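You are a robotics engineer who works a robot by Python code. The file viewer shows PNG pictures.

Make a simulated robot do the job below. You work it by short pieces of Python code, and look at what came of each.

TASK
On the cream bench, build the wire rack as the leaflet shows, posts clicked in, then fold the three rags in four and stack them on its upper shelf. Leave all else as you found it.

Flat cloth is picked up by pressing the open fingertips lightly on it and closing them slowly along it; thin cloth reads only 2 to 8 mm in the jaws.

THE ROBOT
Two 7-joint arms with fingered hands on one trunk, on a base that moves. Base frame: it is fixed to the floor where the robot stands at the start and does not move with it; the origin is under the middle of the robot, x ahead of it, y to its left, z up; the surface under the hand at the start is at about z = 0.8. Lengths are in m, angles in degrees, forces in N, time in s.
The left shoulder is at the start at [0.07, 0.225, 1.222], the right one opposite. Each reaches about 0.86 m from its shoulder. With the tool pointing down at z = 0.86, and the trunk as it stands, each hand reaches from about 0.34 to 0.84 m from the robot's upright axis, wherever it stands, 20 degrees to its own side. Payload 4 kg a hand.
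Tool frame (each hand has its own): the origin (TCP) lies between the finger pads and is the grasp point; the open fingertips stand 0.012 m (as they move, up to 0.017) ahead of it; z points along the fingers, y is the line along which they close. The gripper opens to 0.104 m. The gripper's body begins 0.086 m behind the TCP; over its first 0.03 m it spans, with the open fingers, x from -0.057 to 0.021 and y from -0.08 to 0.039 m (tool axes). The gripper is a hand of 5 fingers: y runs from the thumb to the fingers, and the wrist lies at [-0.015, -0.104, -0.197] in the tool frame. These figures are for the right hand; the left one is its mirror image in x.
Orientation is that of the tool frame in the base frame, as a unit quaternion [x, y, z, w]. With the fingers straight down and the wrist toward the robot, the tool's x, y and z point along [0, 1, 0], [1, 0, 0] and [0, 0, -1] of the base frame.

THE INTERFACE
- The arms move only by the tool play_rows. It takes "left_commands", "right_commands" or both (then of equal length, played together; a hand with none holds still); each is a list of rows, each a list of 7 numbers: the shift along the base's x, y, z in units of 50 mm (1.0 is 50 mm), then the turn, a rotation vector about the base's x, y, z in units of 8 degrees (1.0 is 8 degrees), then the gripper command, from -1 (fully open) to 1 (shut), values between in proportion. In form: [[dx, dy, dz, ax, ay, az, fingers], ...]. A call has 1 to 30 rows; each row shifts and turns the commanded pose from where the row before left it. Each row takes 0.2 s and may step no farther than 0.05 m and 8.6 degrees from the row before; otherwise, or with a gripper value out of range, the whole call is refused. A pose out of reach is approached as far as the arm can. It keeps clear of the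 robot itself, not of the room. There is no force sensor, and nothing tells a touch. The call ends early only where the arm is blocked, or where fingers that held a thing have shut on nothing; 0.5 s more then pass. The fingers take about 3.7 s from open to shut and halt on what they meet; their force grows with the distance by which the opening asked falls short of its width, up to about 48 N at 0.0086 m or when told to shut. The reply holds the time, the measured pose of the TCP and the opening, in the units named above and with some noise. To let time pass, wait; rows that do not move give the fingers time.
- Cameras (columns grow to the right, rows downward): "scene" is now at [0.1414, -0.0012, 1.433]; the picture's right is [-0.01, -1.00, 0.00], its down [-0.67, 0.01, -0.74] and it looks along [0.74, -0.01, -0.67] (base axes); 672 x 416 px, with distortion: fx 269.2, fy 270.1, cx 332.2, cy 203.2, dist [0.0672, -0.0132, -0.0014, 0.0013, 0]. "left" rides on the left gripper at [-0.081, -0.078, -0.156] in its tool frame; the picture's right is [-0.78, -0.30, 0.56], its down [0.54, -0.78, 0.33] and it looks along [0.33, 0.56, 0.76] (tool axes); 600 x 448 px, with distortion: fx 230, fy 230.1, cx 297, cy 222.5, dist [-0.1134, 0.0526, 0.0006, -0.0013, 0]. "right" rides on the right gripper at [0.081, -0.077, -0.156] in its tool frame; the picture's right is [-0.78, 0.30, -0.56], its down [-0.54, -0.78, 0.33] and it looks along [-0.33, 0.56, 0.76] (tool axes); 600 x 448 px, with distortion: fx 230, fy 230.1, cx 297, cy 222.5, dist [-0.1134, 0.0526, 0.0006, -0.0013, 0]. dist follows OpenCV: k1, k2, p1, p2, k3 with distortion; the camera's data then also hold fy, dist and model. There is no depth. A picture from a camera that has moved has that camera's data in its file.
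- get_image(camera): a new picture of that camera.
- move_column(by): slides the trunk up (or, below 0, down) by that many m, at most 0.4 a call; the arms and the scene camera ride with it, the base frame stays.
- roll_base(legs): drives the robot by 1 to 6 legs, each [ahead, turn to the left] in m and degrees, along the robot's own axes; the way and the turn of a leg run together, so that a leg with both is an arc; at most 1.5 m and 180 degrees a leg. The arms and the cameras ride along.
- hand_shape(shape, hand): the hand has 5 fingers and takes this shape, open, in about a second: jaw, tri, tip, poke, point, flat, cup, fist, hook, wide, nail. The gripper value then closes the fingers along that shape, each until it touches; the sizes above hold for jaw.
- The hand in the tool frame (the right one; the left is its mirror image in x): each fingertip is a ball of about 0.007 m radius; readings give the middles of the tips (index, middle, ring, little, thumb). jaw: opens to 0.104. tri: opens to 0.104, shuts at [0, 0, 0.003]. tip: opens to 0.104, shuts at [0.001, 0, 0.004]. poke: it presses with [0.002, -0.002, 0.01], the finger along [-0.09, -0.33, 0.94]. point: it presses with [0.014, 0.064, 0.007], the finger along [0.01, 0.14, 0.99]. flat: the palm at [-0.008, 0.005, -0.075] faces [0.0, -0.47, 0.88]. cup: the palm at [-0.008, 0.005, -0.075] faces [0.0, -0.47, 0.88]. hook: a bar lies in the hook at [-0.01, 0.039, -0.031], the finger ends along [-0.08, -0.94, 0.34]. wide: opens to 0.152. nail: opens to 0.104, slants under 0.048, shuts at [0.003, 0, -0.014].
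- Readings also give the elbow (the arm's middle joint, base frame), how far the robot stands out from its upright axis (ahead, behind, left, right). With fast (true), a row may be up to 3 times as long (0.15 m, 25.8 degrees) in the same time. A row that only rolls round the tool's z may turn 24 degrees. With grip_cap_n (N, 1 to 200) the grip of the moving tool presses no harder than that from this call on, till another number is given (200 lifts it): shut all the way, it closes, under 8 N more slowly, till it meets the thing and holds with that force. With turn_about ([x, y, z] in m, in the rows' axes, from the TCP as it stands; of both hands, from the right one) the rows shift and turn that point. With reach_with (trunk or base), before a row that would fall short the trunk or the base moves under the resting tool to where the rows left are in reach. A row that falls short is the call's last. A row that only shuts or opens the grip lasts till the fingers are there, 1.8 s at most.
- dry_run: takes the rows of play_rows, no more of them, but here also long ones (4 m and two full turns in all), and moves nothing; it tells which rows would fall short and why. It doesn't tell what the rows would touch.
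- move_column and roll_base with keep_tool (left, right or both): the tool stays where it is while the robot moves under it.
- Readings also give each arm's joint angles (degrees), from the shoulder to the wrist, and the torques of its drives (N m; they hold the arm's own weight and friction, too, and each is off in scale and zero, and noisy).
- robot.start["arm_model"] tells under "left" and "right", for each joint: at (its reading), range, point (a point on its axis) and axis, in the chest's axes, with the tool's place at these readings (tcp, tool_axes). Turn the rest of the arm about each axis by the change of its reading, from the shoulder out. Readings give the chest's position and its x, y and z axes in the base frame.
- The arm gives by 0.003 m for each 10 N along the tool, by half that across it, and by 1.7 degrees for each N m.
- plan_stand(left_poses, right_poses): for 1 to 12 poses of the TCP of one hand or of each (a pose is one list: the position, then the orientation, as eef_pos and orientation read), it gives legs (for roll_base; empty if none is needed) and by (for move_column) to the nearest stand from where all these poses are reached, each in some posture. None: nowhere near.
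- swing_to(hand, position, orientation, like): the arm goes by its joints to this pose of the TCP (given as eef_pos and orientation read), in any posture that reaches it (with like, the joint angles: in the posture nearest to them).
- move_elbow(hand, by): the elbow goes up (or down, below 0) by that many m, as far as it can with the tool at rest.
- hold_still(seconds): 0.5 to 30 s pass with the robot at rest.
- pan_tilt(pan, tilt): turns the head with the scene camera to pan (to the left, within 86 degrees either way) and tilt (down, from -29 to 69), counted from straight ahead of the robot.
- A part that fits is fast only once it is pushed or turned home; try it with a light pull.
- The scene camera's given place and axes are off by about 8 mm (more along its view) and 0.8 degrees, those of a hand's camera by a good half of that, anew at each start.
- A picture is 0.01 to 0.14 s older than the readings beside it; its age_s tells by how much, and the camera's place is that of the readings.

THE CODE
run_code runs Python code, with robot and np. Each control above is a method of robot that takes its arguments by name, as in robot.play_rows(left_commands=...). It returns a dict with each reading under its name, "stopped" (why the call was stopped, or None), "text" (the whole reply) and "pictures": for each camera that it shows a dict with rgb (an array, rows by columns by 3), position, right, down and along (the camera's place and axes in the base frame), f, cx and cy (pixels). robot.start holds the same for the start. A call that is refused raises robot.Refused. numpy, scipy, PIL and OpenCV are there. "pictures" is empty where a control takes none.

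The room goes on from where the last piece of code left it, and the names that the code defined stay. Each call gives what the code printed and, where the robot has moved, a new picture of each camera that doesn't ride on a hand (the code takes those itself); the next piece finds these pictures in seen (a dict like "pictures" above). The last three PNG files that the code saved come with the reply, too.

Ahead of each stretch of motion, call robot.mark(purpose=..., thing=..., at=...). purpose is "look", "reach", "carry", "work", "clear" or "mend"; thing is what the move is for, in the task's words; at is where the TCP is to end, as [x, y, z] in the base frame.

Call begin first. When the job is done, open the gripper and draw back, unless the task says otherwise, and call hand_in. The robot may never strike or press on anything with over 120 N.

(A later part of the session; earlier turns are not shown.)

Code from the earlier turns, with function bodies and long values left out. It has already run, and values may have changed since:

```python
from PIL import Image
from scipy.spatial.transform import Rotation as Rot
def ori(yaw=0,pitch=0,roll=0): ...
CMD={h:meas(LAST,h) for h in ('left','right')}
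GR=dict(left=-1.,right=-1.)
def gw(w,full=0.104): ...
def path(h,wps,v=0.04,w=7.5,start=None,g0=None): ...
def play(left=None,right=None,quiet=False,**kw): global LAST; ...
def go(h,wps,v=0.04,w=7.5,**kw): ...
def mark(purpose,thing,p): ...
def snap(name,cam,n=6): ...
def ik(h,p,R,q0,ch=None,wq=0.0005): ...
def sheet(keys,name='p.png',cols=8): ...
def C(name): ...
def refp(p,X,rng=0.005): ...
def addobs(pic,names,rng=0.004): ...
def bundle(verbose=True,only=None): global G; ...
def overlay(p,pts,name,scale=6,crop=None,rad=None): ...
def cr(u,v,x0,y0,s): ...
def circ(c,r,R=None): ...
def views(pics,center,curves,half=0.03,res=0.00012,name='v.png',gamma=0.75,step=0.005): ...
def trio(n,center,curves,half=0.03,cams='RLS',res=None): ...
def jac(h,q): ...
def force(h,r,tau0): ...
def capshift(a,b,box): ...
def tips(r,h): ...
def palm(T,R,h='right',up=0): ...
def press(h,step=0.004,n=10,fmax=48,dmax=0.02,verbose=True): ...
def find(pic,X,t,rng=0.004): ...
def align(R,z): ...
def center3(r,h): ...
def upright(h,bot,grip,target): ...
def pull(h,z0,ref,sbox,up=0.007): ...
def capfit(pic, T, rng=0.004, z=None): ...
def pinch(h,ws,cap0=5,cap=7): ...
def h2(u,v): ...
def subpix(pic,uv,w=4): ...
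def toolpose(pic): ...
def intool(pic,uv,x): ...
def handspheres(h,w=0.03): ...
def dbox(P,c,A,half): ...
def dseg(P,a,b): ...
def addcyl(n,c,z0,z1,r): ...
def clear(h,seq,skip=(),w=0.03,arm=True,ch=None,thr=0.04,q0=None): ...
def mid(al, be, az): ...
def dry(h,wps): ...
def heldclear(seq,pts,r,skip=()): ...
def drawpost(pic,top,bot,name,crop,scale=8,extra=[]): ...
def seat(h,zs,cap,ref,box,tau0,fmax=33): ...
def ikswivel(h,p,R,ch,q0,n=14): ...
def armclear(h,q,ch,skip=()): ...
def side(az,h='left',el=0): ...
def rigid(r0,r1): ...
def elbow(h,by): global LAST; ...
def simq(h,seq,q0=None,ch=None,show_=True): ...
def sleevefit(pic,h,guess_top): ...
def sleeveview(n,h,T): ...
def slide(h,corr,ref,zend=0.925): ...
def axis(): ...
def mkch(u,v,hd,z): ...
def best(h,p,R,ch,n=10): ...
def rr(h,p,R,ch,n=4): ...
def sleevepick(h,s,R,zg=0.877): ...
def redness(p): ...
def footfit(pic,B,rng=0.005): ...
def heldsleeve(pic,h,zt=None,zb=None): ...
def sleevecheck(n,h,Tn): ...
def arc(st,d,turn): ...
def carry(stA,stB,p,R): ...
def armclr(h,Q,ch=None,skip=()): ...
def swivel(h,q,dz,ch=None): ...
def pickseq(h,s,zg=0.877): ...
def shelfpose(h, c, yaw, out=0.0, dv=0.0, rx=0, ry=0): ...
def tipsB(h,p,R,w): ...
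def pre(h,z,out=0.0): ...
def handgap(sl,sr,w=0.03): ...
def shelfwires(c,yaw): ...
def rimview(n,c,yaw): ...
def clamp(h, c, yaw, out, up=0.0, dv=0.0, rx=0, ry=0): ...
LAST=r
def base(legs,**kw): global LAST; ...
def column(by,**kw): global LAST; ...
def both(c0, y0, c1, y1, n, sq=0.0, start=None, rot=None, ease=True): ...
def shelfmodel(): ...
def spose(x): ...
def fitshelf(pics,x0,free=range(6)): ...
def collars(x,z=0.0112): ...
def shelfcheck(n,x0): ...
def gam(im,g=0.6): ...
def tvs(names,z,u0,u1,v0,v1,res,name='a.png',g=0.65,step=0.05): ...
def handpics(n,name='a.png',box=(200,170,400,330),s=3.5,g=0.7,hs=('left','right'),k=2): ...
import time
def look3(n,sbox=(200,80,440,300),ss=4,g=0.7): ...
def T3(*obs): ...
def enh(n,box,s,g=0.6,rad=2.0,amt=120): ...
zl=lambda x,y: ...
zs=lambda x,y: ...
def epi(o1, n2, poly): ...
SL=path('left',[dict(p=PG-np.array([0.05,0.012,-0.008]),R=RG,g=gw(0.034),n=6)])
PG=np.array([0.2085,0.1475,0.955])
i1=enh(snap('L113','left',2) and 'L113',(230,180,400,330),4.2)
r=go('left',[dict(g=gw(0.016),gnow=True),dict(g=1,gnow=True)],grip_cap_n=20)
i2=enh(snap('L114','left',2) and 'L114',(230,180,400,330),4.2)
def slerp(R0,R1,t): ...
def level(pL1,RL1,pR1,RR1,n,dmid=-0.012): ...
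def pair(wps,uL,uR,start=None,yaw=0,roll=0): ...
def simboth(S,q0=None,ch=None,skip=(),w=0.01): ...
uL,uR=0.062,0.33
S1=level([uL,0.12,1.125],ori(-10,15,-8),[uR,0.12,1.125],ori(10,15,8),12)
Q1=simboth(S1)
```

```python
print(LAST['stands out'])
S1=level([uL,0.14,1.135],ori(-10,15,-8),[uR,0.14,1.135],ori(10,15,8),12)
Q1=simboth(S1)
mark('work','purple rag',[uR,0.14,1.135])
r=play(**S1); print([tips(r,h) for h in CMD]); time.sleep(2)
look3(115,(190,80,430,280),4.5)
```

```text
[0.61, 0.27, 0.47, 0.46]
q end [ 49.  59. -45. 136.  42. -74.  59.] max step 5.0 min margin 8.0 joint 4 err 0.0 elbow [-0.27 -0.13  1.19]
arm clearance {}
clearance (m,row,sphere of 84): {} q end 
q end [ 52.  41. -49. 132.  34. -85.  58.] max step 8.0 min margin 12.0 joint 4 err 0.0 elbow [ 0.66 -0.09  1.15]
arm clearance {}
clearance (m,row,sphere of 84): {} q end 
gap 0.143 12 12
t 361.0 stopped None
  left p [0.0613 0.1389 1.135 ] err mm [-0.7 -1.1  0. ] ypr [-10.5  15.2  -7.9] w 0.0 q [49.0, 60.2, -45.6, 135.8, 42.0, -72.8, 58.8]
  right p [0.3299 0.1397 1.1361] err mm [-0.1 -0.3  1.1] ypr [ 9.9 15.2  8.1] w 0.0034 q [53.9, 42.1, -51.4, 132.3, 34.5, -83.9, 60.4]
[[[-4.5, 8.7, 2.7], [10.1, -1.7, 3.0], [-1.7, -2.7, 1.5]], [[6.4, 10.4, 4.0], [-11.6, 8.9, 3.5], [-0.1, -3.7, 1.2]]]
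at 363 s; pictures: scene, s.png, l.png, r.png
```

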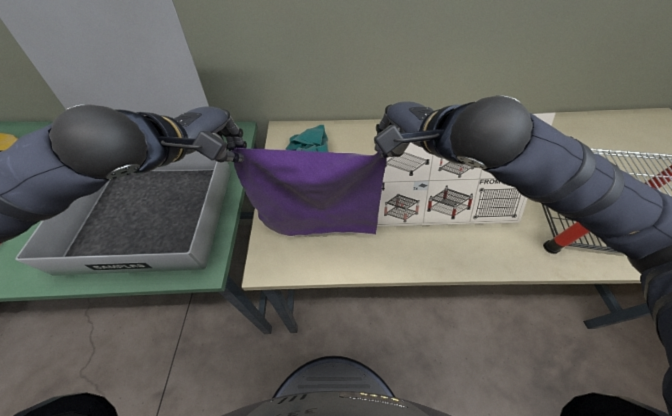

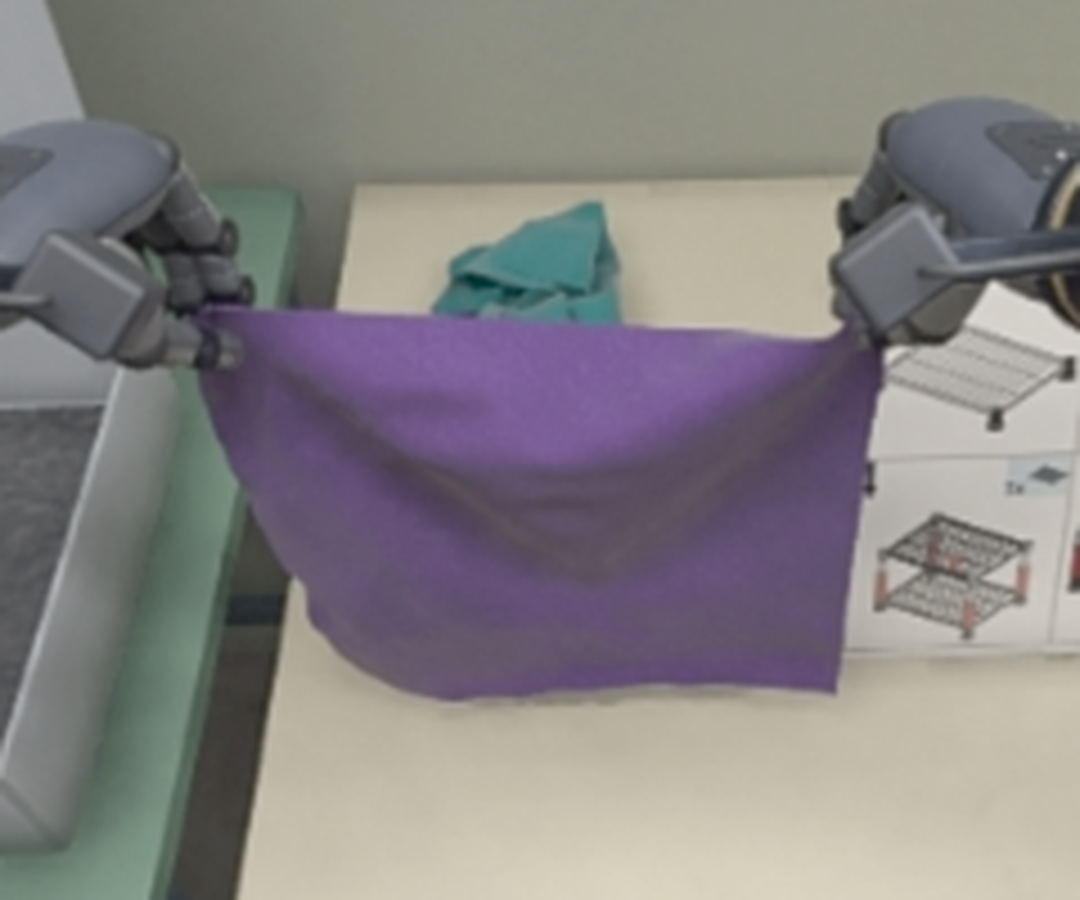

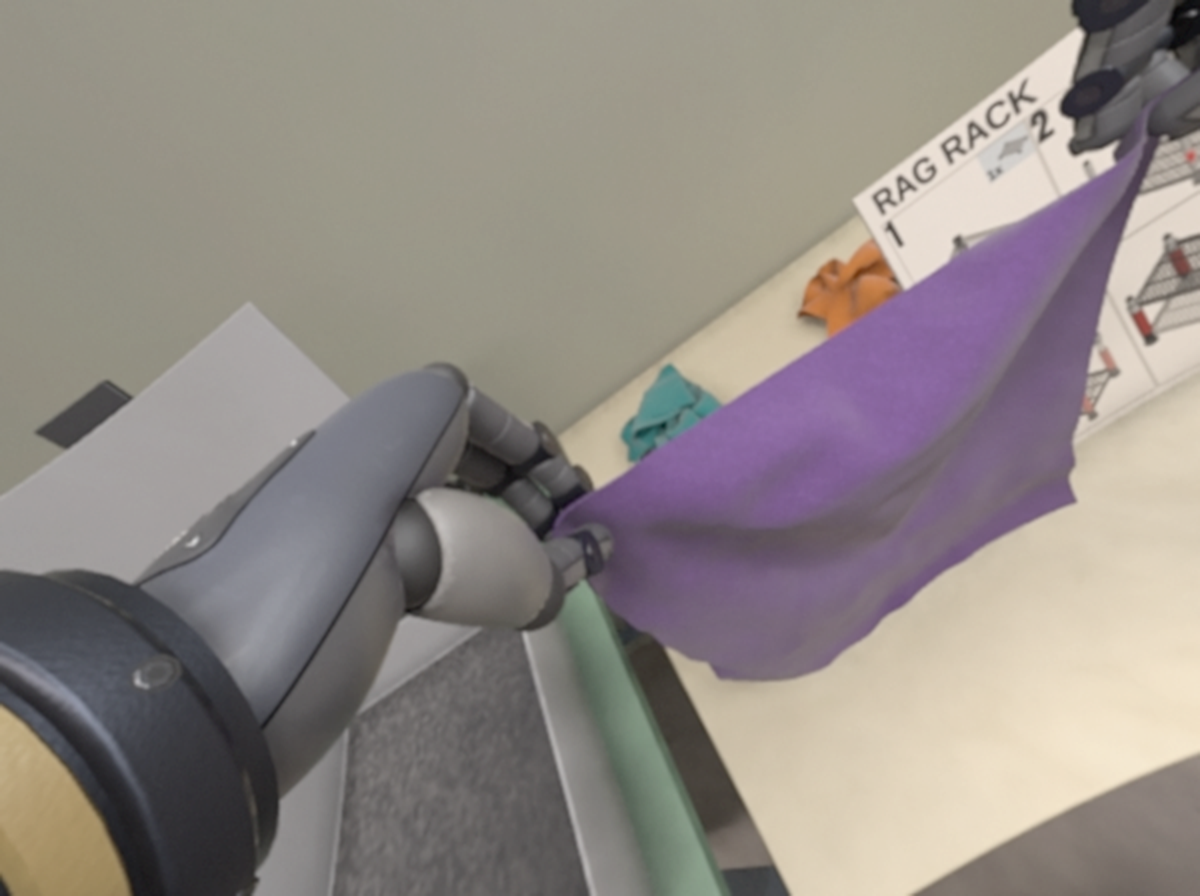

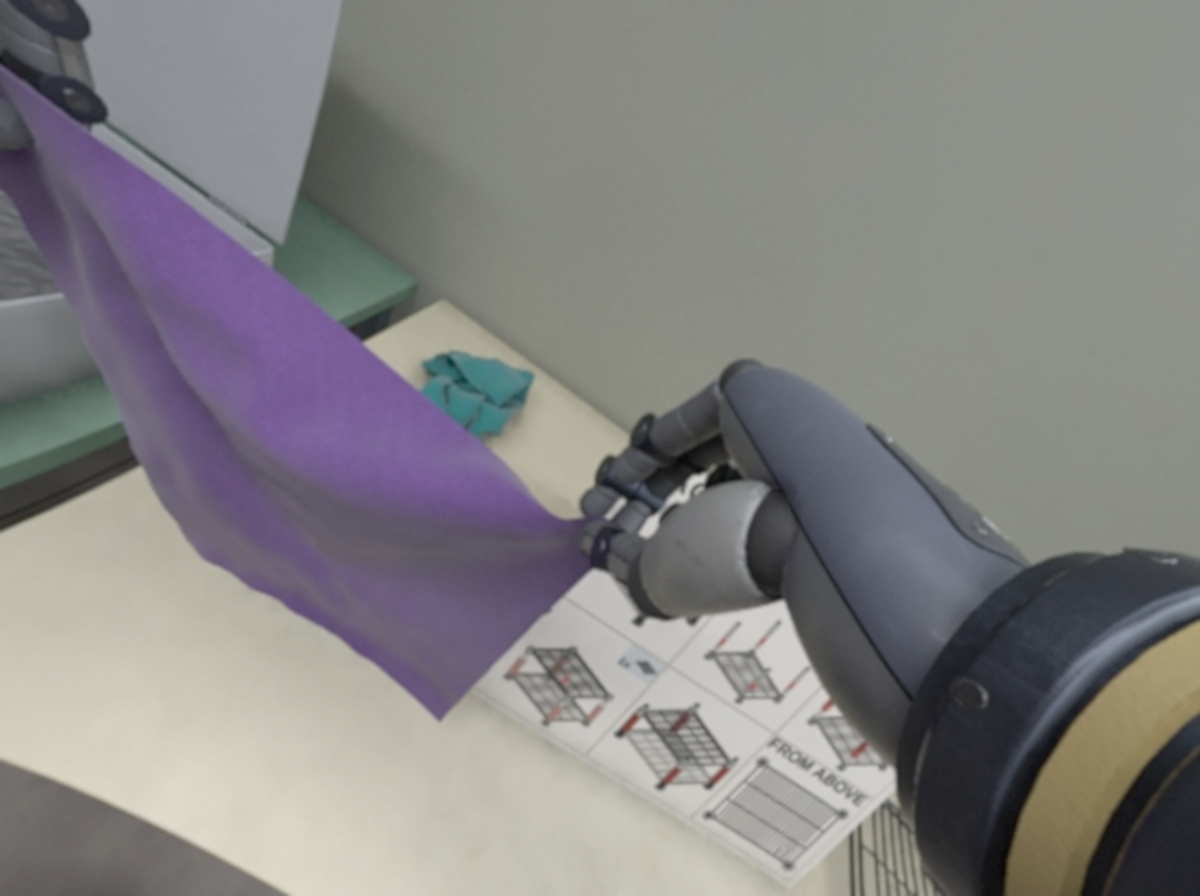

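```python
r=base([[-0.22,0]])
uL,uR=0.060,0.326
S2=pair([(-0.08,0.99,10,5),(-0.03,0.95,10,2),(0.10,0.95,15,5)],uL,uR,None,10,8); Q2=simboth(S2)
mark('work','purple rag',[uR,0.1,0.95])
r=play(**S2); print([tips(r,h) for h in CMD]); time.sleep(1)
look3(116,(220,120,420,280),5)
```

```text
t 365.6 stopped None
left B [ 0.0546 -0.0801  1.1348] w 0.0 q [49.1, 60.1, -45.6, 135.6, 42.2, -72.9, 58.8] elb [-0.2803 -0.3512  1.198 ]
right B [ 0.3232 -0.0792  1.1356] w 0.0034 q [53.9, 42.1, -51.4, 132.3, 34.6, -83.9, 60.3] elb [ 0.6605 -0.3052  1.163 ]
base [ 0.2137 -0.5746] hd -1.5 chest z 1.3035
q end [ 47.  38. -58.  85.  32. -41.  43.] max step 7.0 min margin 9.0 joint 4 err 0.0 elbow [-0.19 -0.29  1.13]
arm clearance {}
clearance (m,row,sphere of 84): {} q end 
q end [ 50.  28. -62.  81.  27. -44.  46.] max step 7.0 min margin 13.0 joint 4 err 0.0 elbow [ 0.59 -0.28  1.12]
arm clearance {}
clearance (m,row,sphere of 84): {} q end 
gap 0.136 12 12
t 369.0 stopped None
  left p [0.0599 0.0983 0.9498] err mm [-0.1 -1.7 -0.2] ypr [-10.5  15.1  -8. ] w 0.0 q [46.4, 38.3, -57.6, 85.3, 32.3, -41.0, 41.8]
  right p [0.3265 0.0993 0.9502] err mm [ 0.5 -0.7  0.2] ypr [10.1 15.   8. ] w 0.0034 q [49.8, 28.3, -61.5, 81.4, 26.8, -44.1, 46.0]
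[[[-4.5, 8.7, 2.7], [10.1, -1.7, 3.0], [-1.7, -2.7, 1.5]], [[6.4, 10.4, 4.0], [-11.6, 8.9, 3.5], [-0.1, -3.7, 1.2]]]
at 371 s; pictures: scene, s.png, l.png, r.png
```

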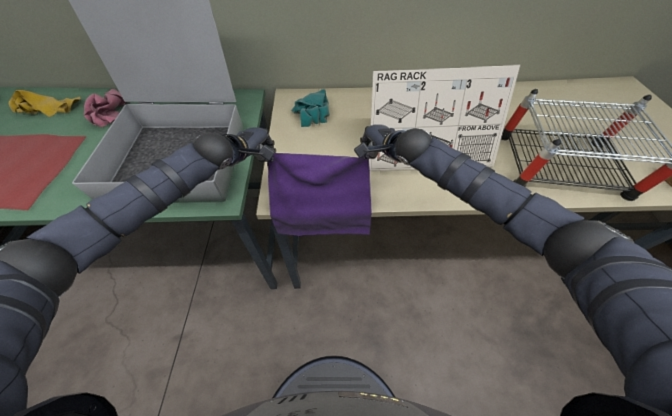

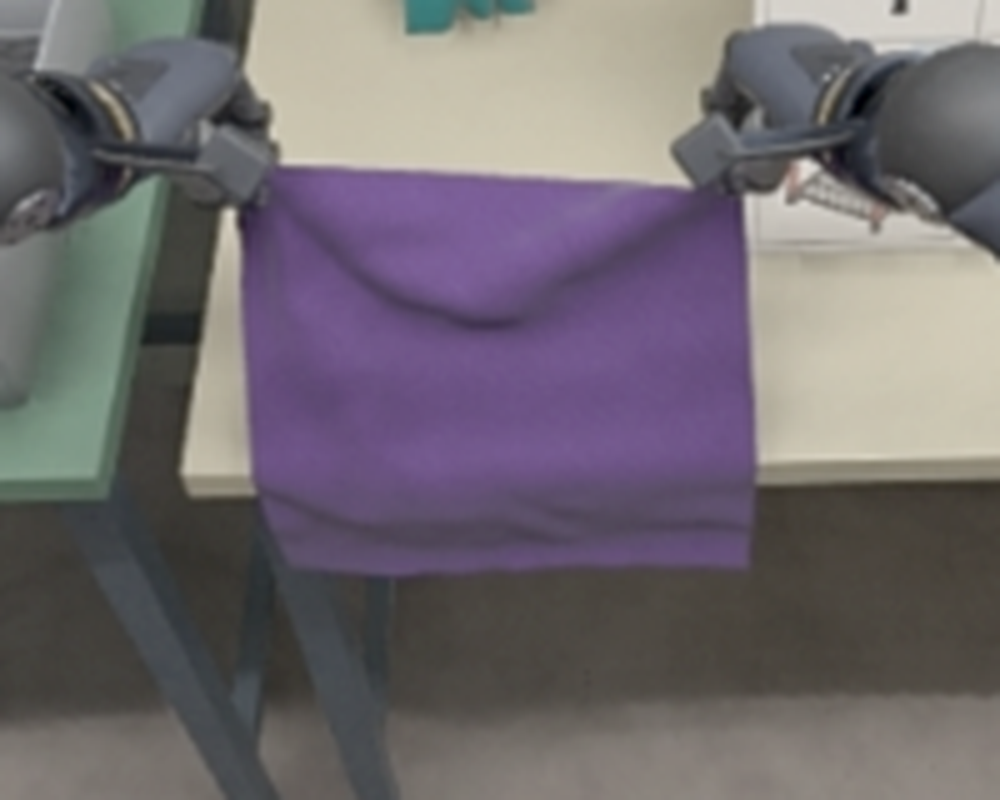

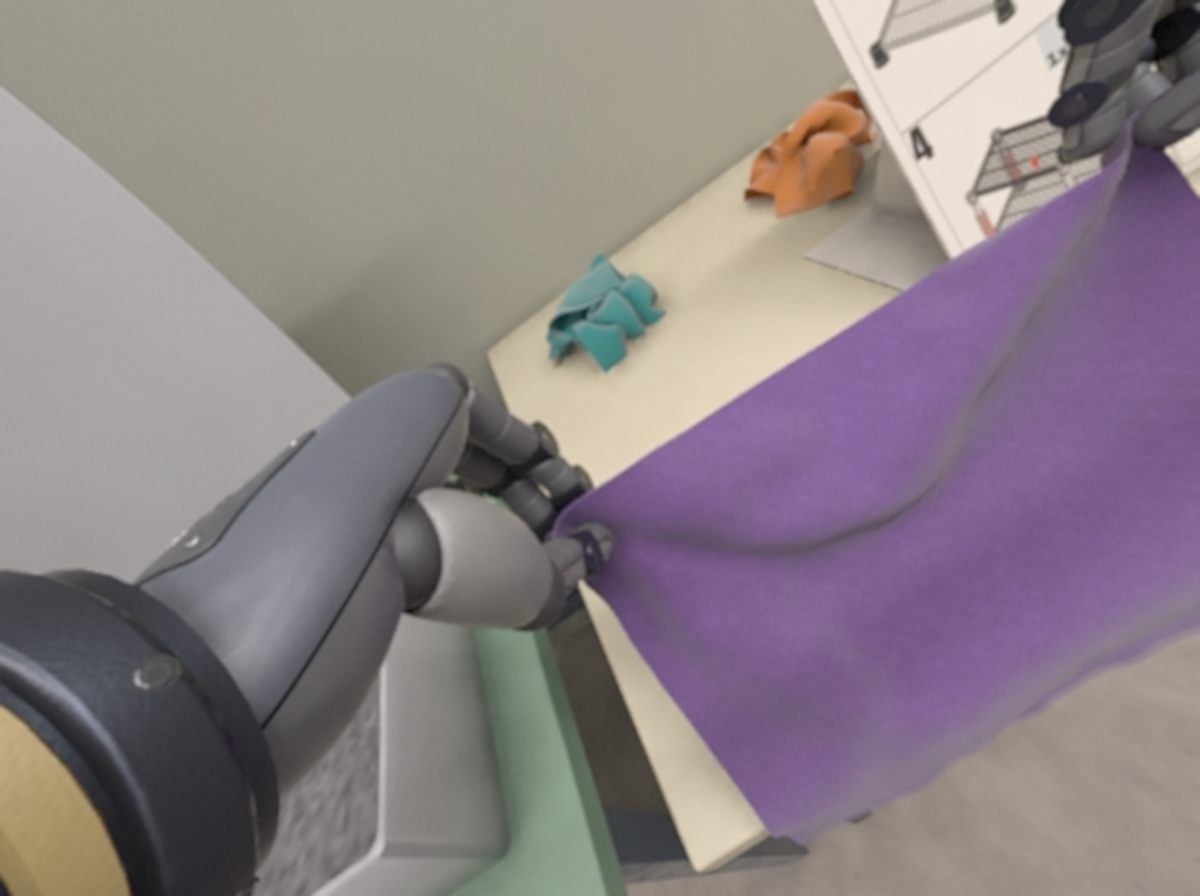

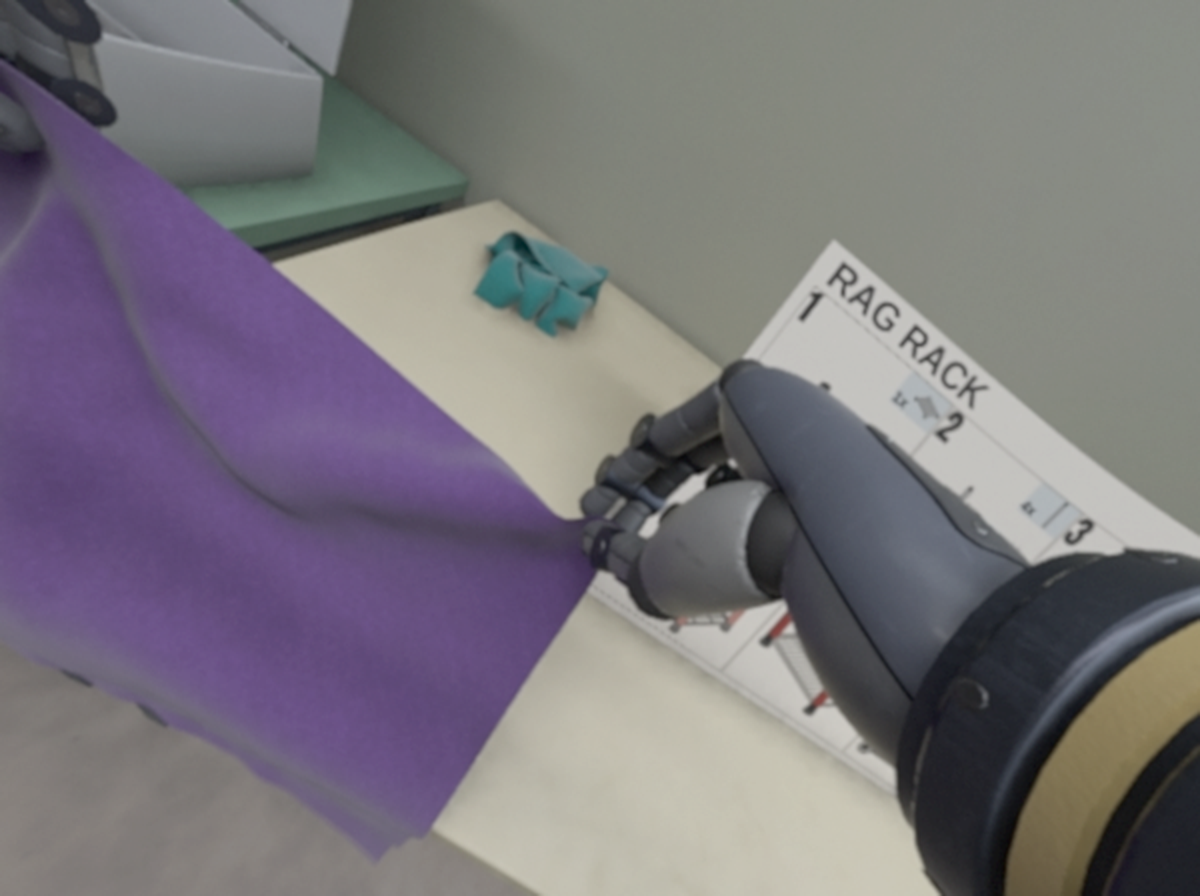

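```python
S2=pair([(0.205,1.0,15,5)],uL,uR,None,10,8); Q2=simboth(S2)
r=play(**S2); print([tips(r,h) for h in CMD]); time.sleep(1)
look3(117,(220,100,420,260),5)
tvs(['S117','L117','R117'],0.803,-0.02,0.40,-0.06,0.26,0.0008,'r.png')
```

```text
q end [ 62.  26. -59.  56.  50. -38.  22.] max step 7.0 min margin 49.0 joint 2 err 0.0 elbow [-0.13 -0.22  1.17]
arm clearance {}
clearance (m,row,sphere of 84): {} q end 
q end [ 65.  15. -62.  50.  46. -38.  25.] max step 8.0 min margin 38.0 joint 2 err 0.0 elbow [ 0.52 -0.22  1.17]
arm clearance {}
clearance (m,row,sphere of 84): {} q end 
gap 0.141 5 5
t 373.3 stopped None
  left p [0.0597 0.2039 0.999 ] err mm [-0.3 -1.1 -1. ] ypr [-10.5  15.1  -8. ] w 0.0 q [62.7, 26.2, -60.6, 56.6, 51.7, -37.5, 21.4]
  right p [0.3255 0.2035 1.0005] err mm [-0.5 -1.5  0.5] ypr [10.2 15.   8. ] w 0.0034 q [64.5, 15.5, -61.5, 51.1, 45.5, -38.2, 25.6]
[[[-4.5, 8.7, 2.7], [10.1, -1.7, 3.0], [-1.7, -2.7, 1.5]], [[6.4, 10.4, 4.0], [-11.6, 8.9, 3.5], [-0.1, -3.7, 1.2]]]
at 374 s; pictures: scene, s.png, l.png, r.png
```

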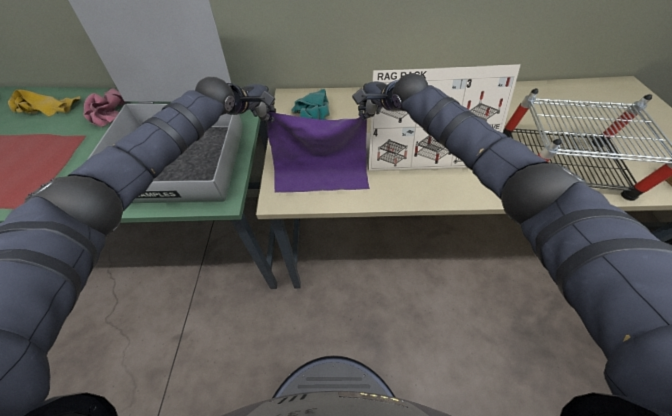

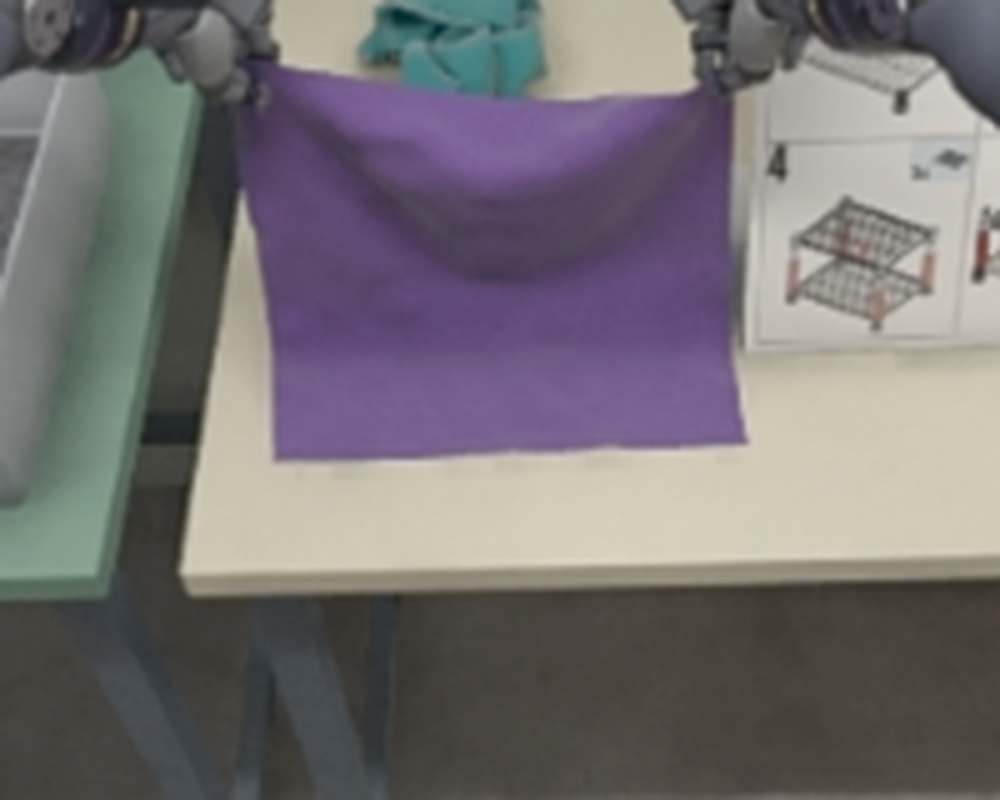

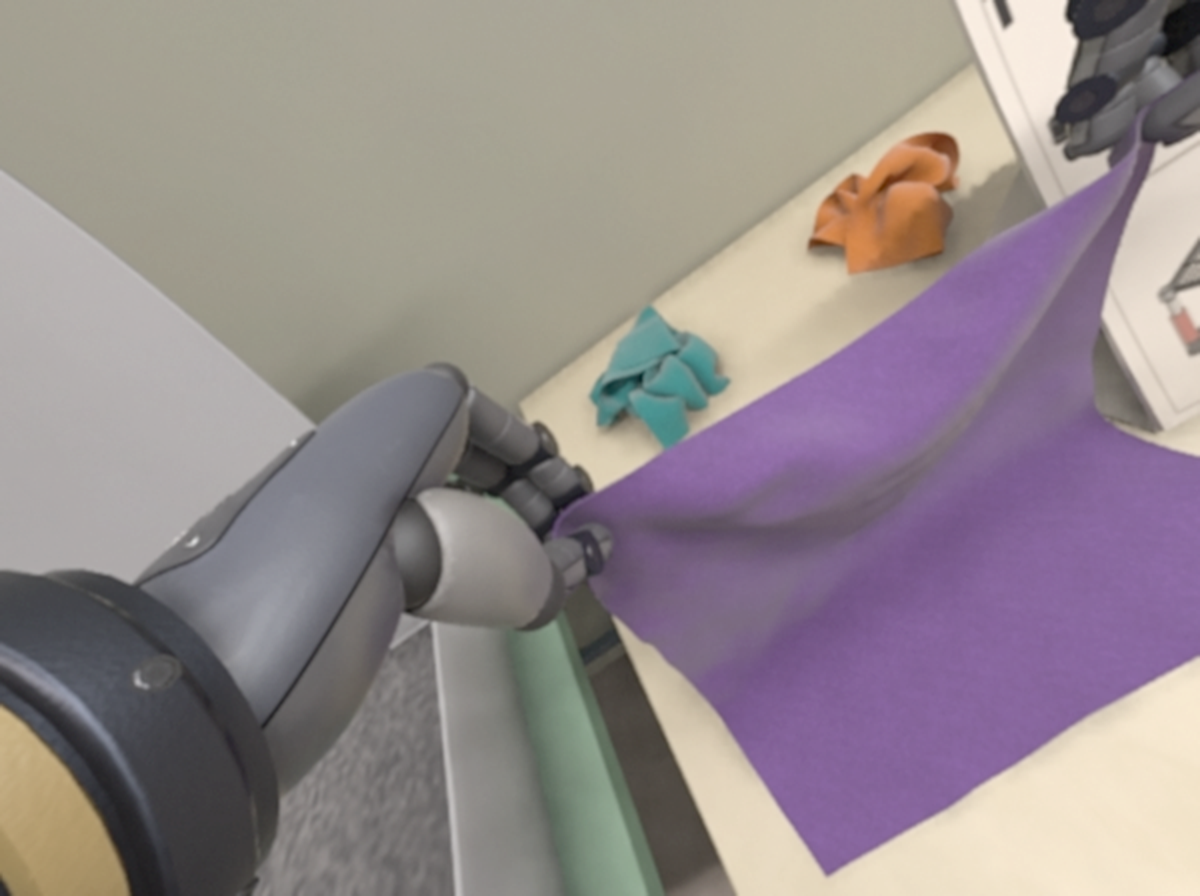

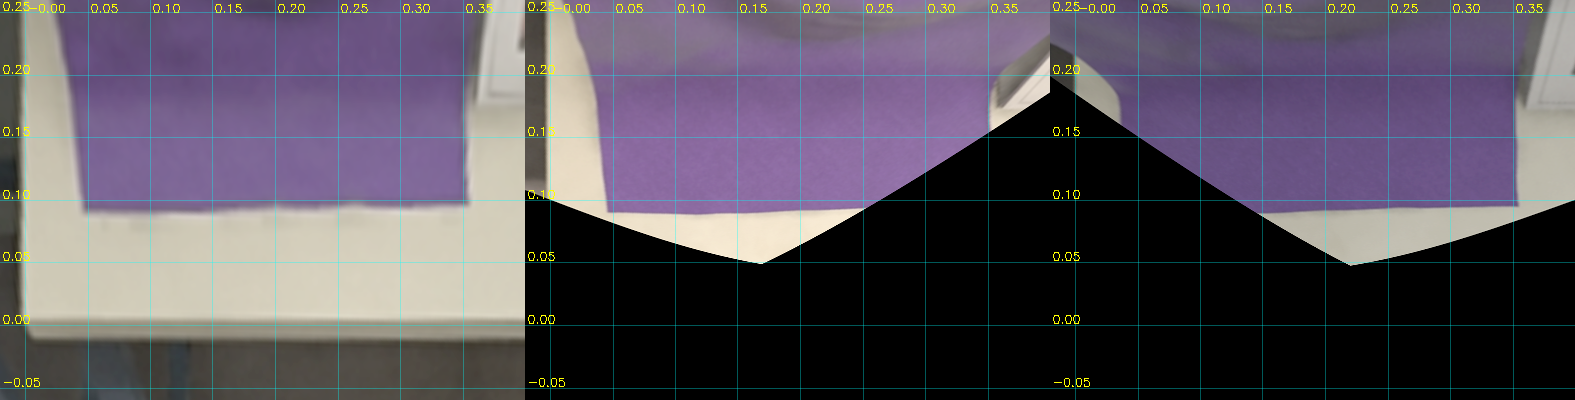

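```python
uL,uR=0.066,0.339
S2=pair([(0.197,0.955,18,2),(0.16,0.895,26,3),(0.125,0.85,33,3)],uL,uR,None,6,3); Q2=simboth(S2)
mark('work','purple rag',[uR,0.107,0.82])
r=play(**S2); print([tips(r,h) for h in CMD]); time.sleep(1)
look3(118,(220,100,420,260),5)
tvs(['S118','L118','R118'],0.803,-0.02,0.40,0.0,0.30,0.0008,'r.png')
```

```text
q end [ 26.  19. -36.  67. -24. -19.  60.] max step 13.0 min margin 42.0 joint 2 err 0.0 elbow [-0.1  -0.35  1.03]
arm clearance {}
clearance (m,row,sphere of 84): {'bench': (0.033, 7, 68)} q end 
q end [ 30.  13. -41.  62. -29. -20.  65.] max step 11.0 min margin 36.0 joint 2 err 0.0 elbow [ 0.51 -0.34  1.03]
arm clearance {}
clearance (m,row,sphere of 84): {'leaflet': (0.0287, 1, 36), 'bench': (0.033, 7, 68)} q end 
gap 0.101 8 8
t 376.3 stopped None
  left p [0.0665 0.1234 0.8494] err mm [ 0.5 -1.6 -0.6] ypr [-6.5 33.  -2.8] w 0.0 q [27.0, 20.3, -39.2, 66.9, -26.2, -18.9, 65.7]
  right p [0.3388 0.1235 0.8512] err mm [-0.2 -1.5  1.2] ypr [ 6.1 33.1  3.2] w 0.0034 q [31.0, 14.8, -44.9, 62.9, -30.9, -20.9, 70.9]
[[[-4.5, 8.7, 2.7], [10.1, -1.7, 3.0], [-1.7, -3.0, 0.9]], [[6.4, 10.4, 4.0], [-11.6, 8.9, 3.5], [-0.6, -2.7, 0.8]]]
at 377 s; pictures: scene, s.png, l.png, r.png
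```

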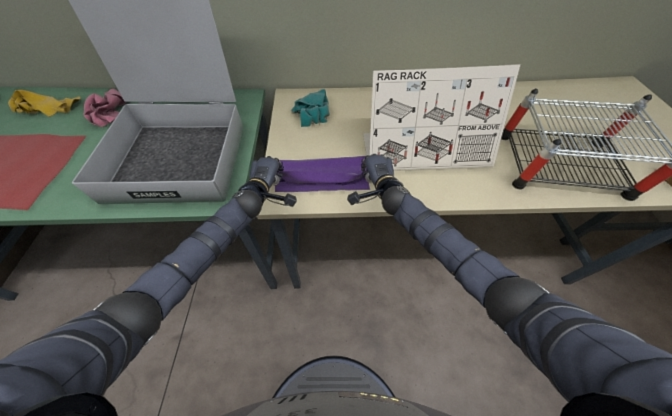

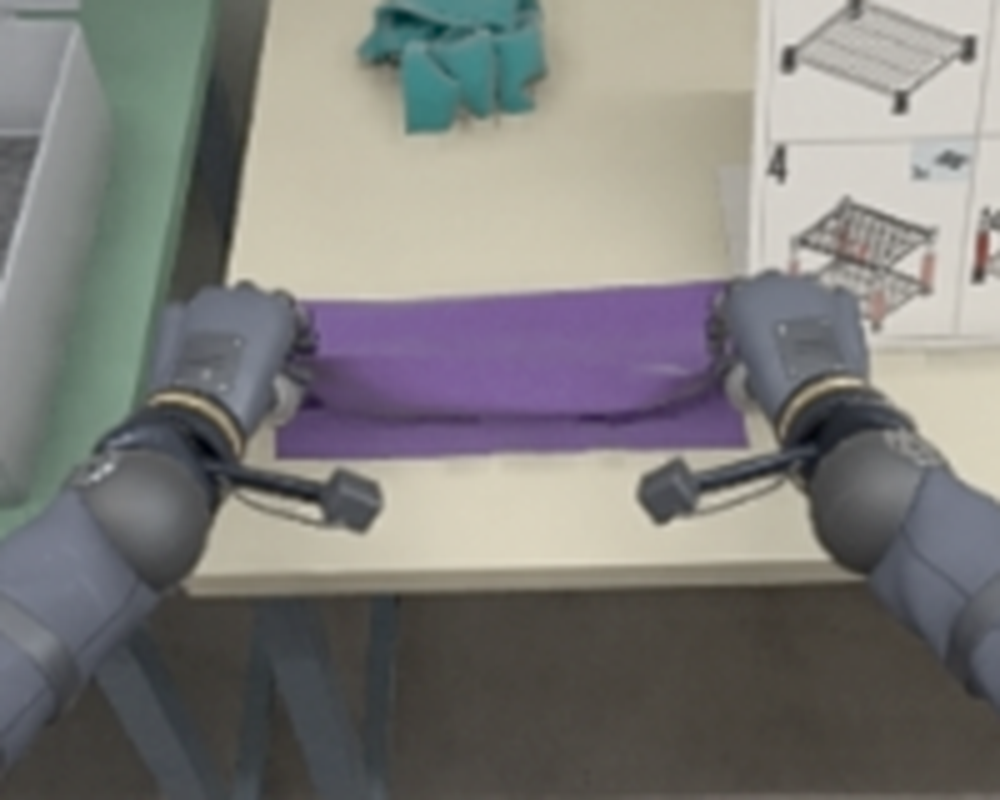

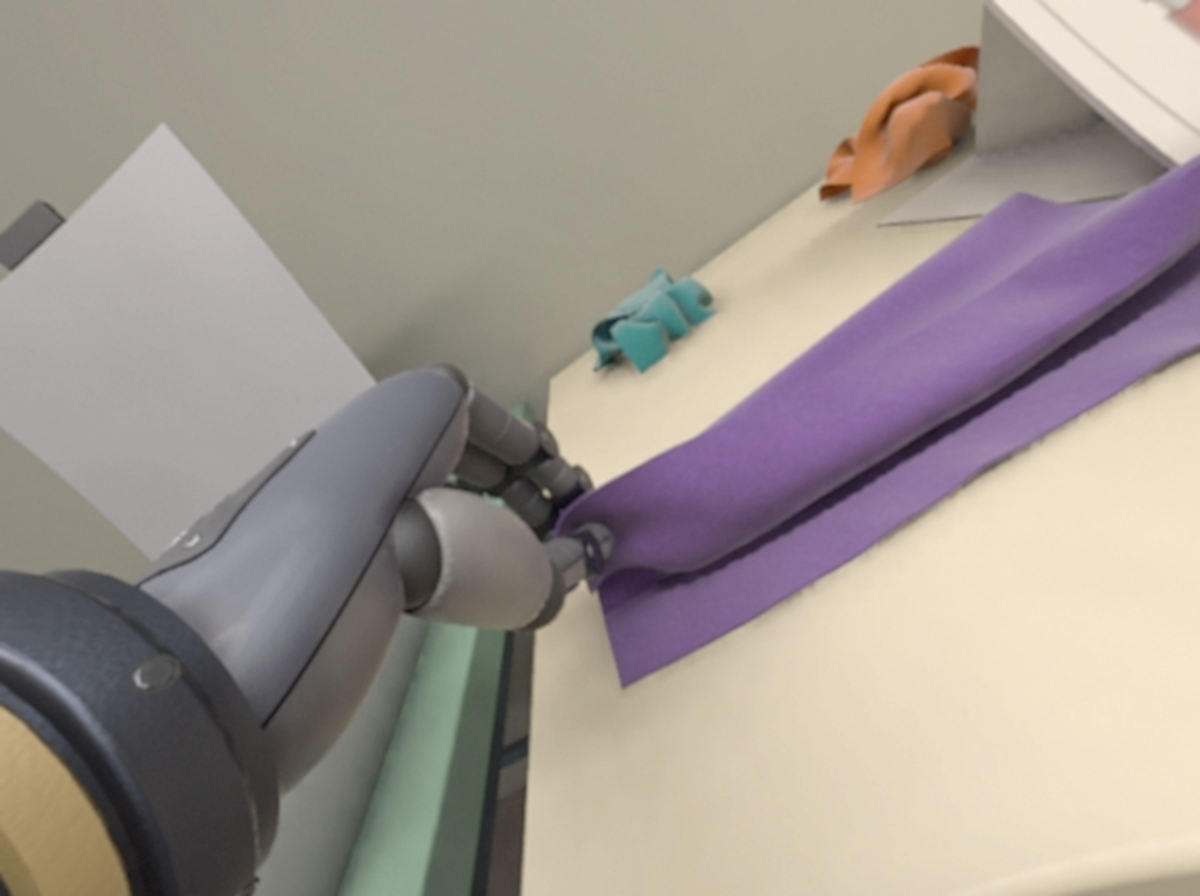

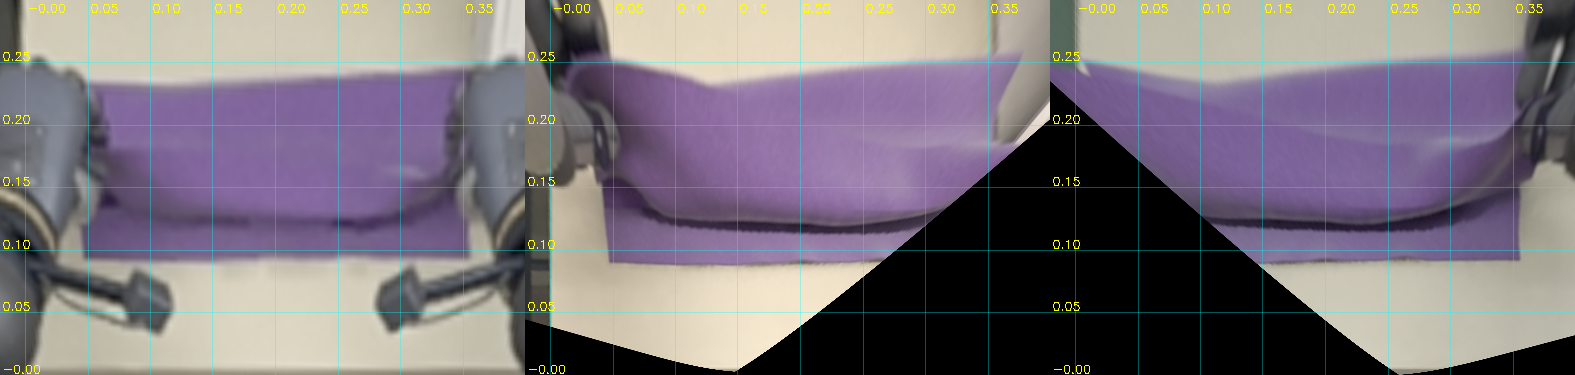

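```python
snap('L118','left',8); snap('R118','right',8); snap('S118','scene',8)
Image.fromarray(enh('L118',(260,70,600,360),4,amt=200)).save('l.png'); Image.fromarray(enh('R118',(0,70,340,360),4,amt=200)).save('r.png'); Image.fromarray(enh('S118',(262,145,385,200),11,amt=200)).save('s.png')
```

```text
at 377 s; pictures: l.png, r.png, s.png
```

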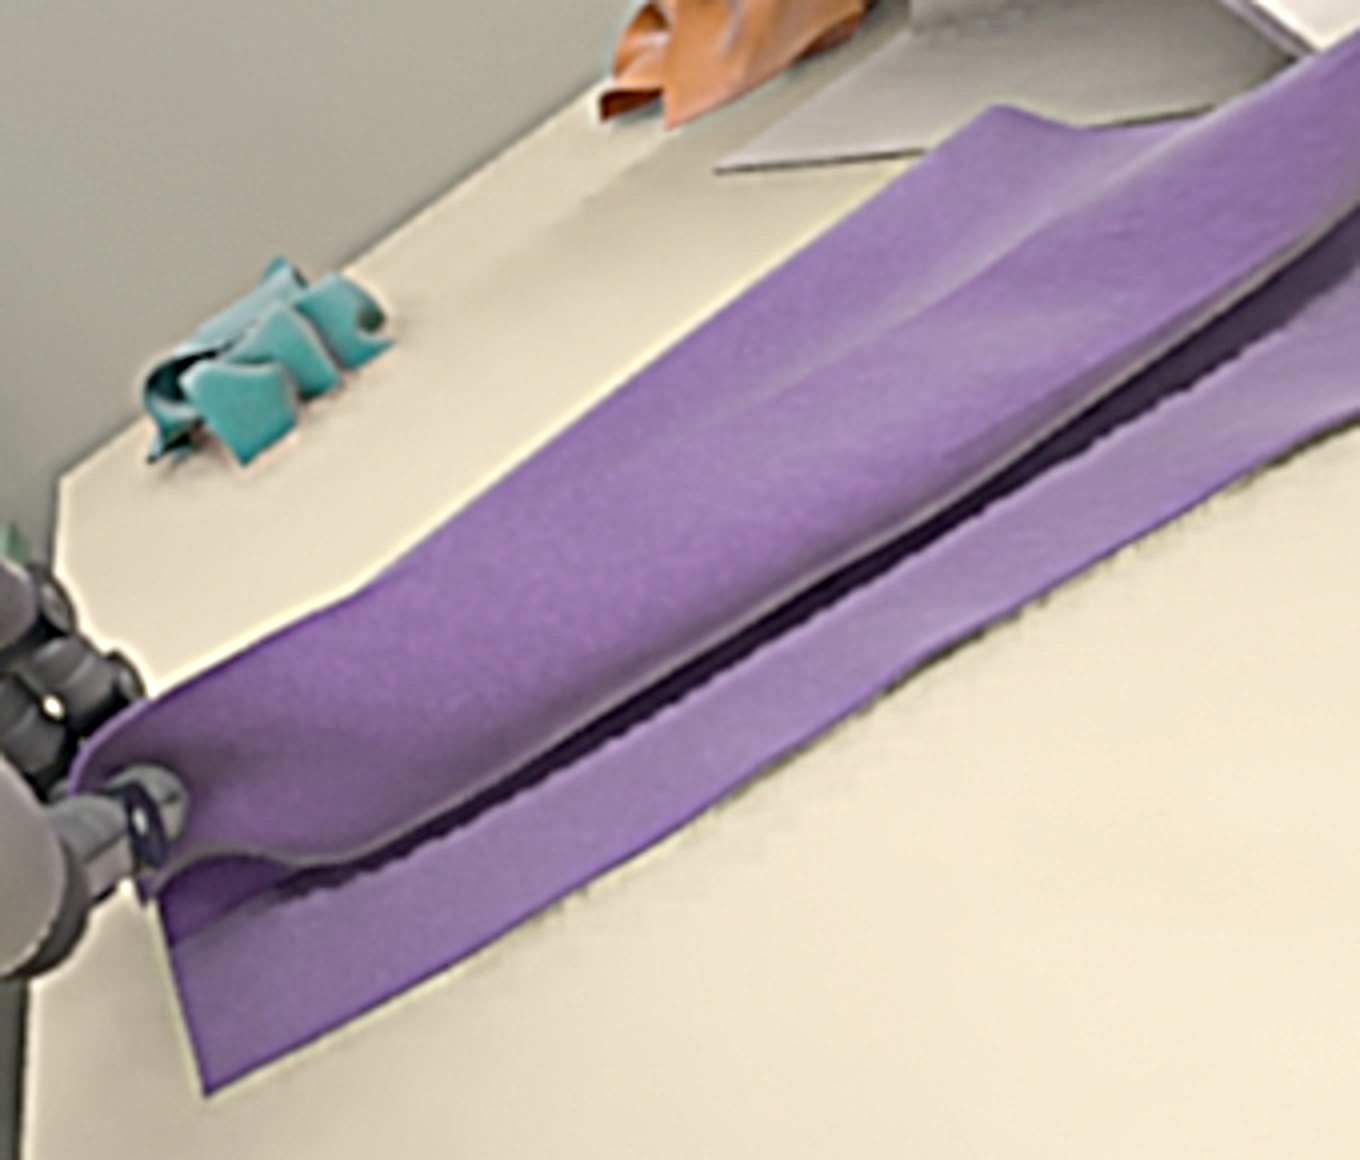

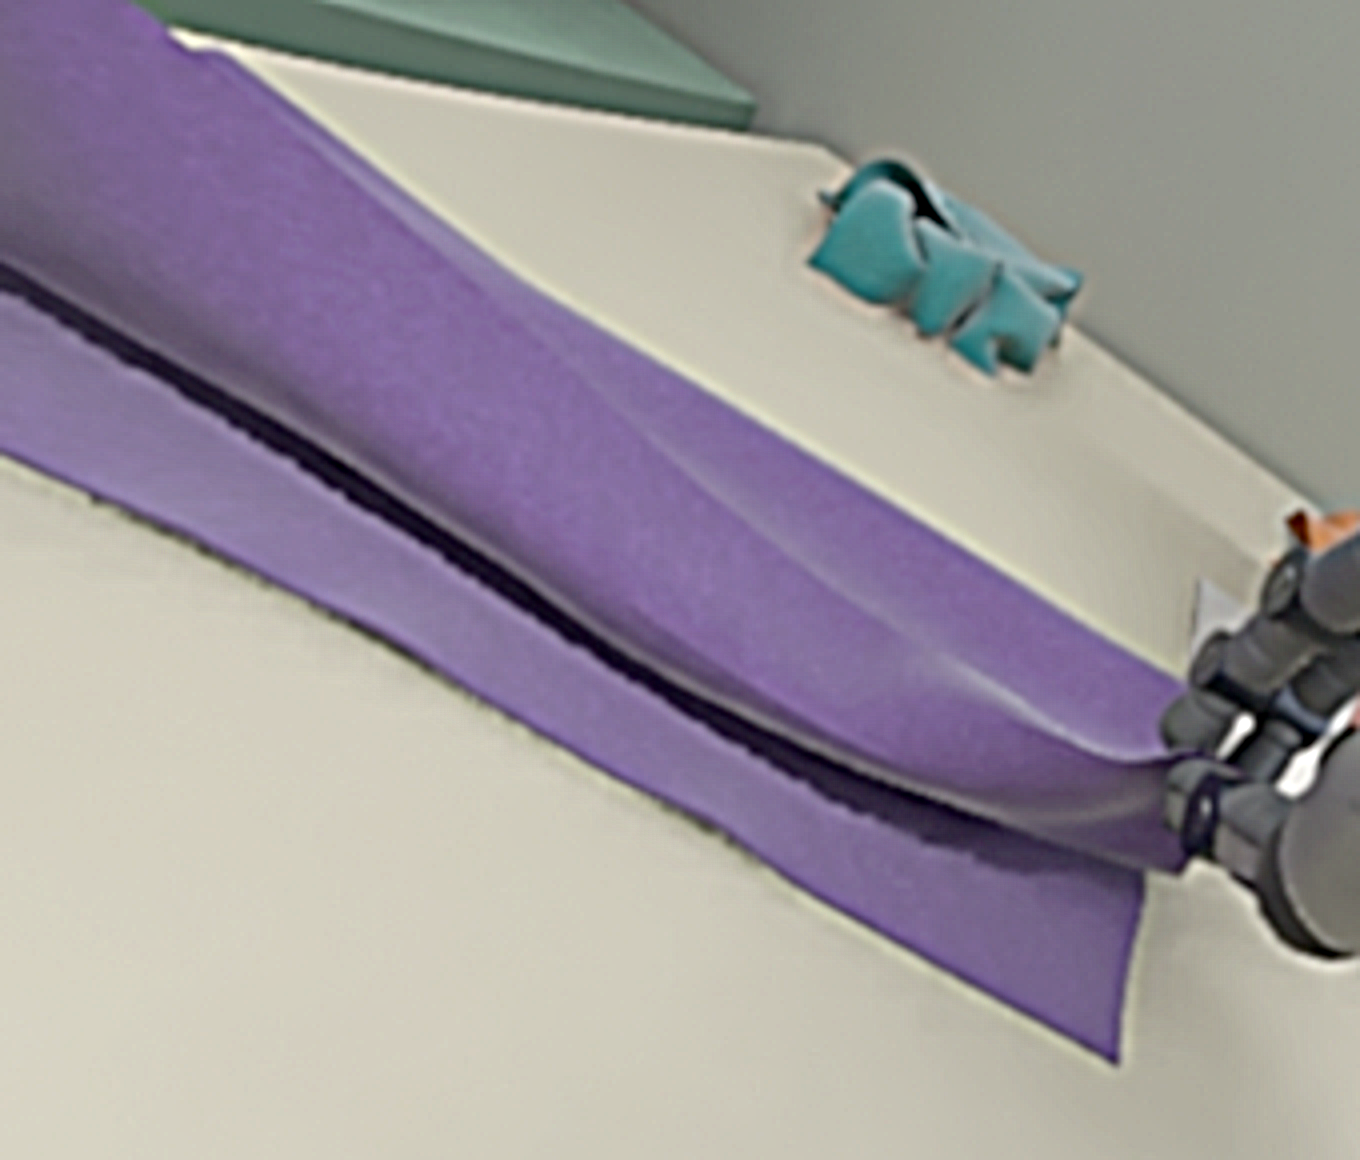

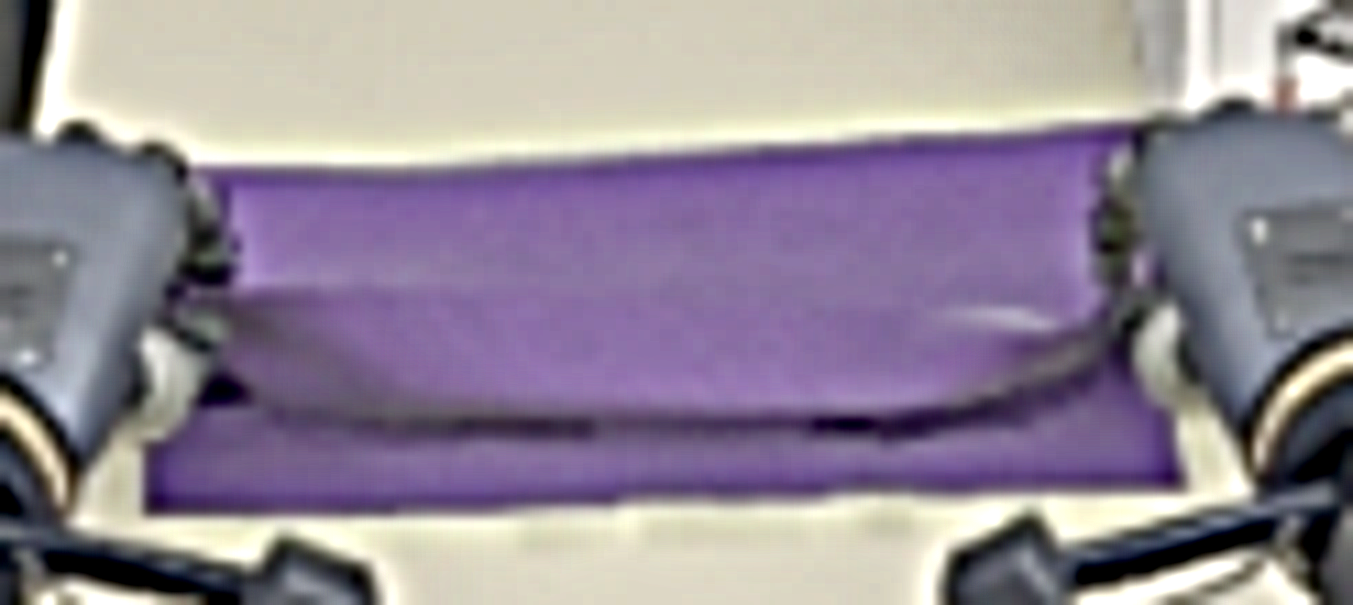

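```python
mark('mend','purple rag',[0.335,0.035,1.118])
Sa=pair([(0.15,0.93,25,3),(0.14,1.03,18,3)],0.056,0.338,None,8,5); Sb=pair([(0.10,1.10,15,2),(0.035,1.12,15,4)],0.046,0.332,{h:Sa[h][-1] for h in Sa},8,5)
S2={h:Sa[h]+Sb[h] for h in Sa}; Q2=simboth(S2)
r=play(**S2); print([tips(r,h) for h in CMD]); time.sleep(2.5)
look3(119,(220,80,420,240),5)
```

```text
q end [ 60.  50. -56. 112.  40. -67.  51.] max step 14.0 min margin 32.0 joint 4 err 0.0 elbow [-0.24 -0.3   1.2 ]
arm clearance {}
clearance (m,row,sphere of 84): {} q end 
q end [ 63.  37. -59. 108.  35. -73.  54.] max step 15.0 min margin 36.0 joint 4 err 0.0 elbow [ 0.63 -0.27  1.19]
arm clearance {}
clearance (m,row,sphere of 84): {} q end 
gap 0.117 13 13
t 380.0 stopped None
  left p [0.0458 0.0331 1.1196] err mm [-0.2 -1.9 -0.4] ypr [-8.2 15.2 -5.3] w 0.0 q [62.2, 51.7, -59.2, 112.3, 41.1, -65.1, 52.7]
  right p [0.3317 0.0329 1.1206] err mm [-0.3 -2.1  0.6] ypr [ 8.  15.2  5.3] w 0.0034 q [63.5, 37.4, -60.4, 108.8, 34.8, -71.9, 55.0]
[[[-4.5, 8.7, 2.7], [10.1, -1.7, 3.0], [-1.7, -3.0, 0.9]], [[6.4, 10.4, 4.0], [-11.6, 8.9, 3.5], [-0.6, -2.7, 0.8]]]
at 383 s; pictures: scene, s.png, l.png, r.png
```

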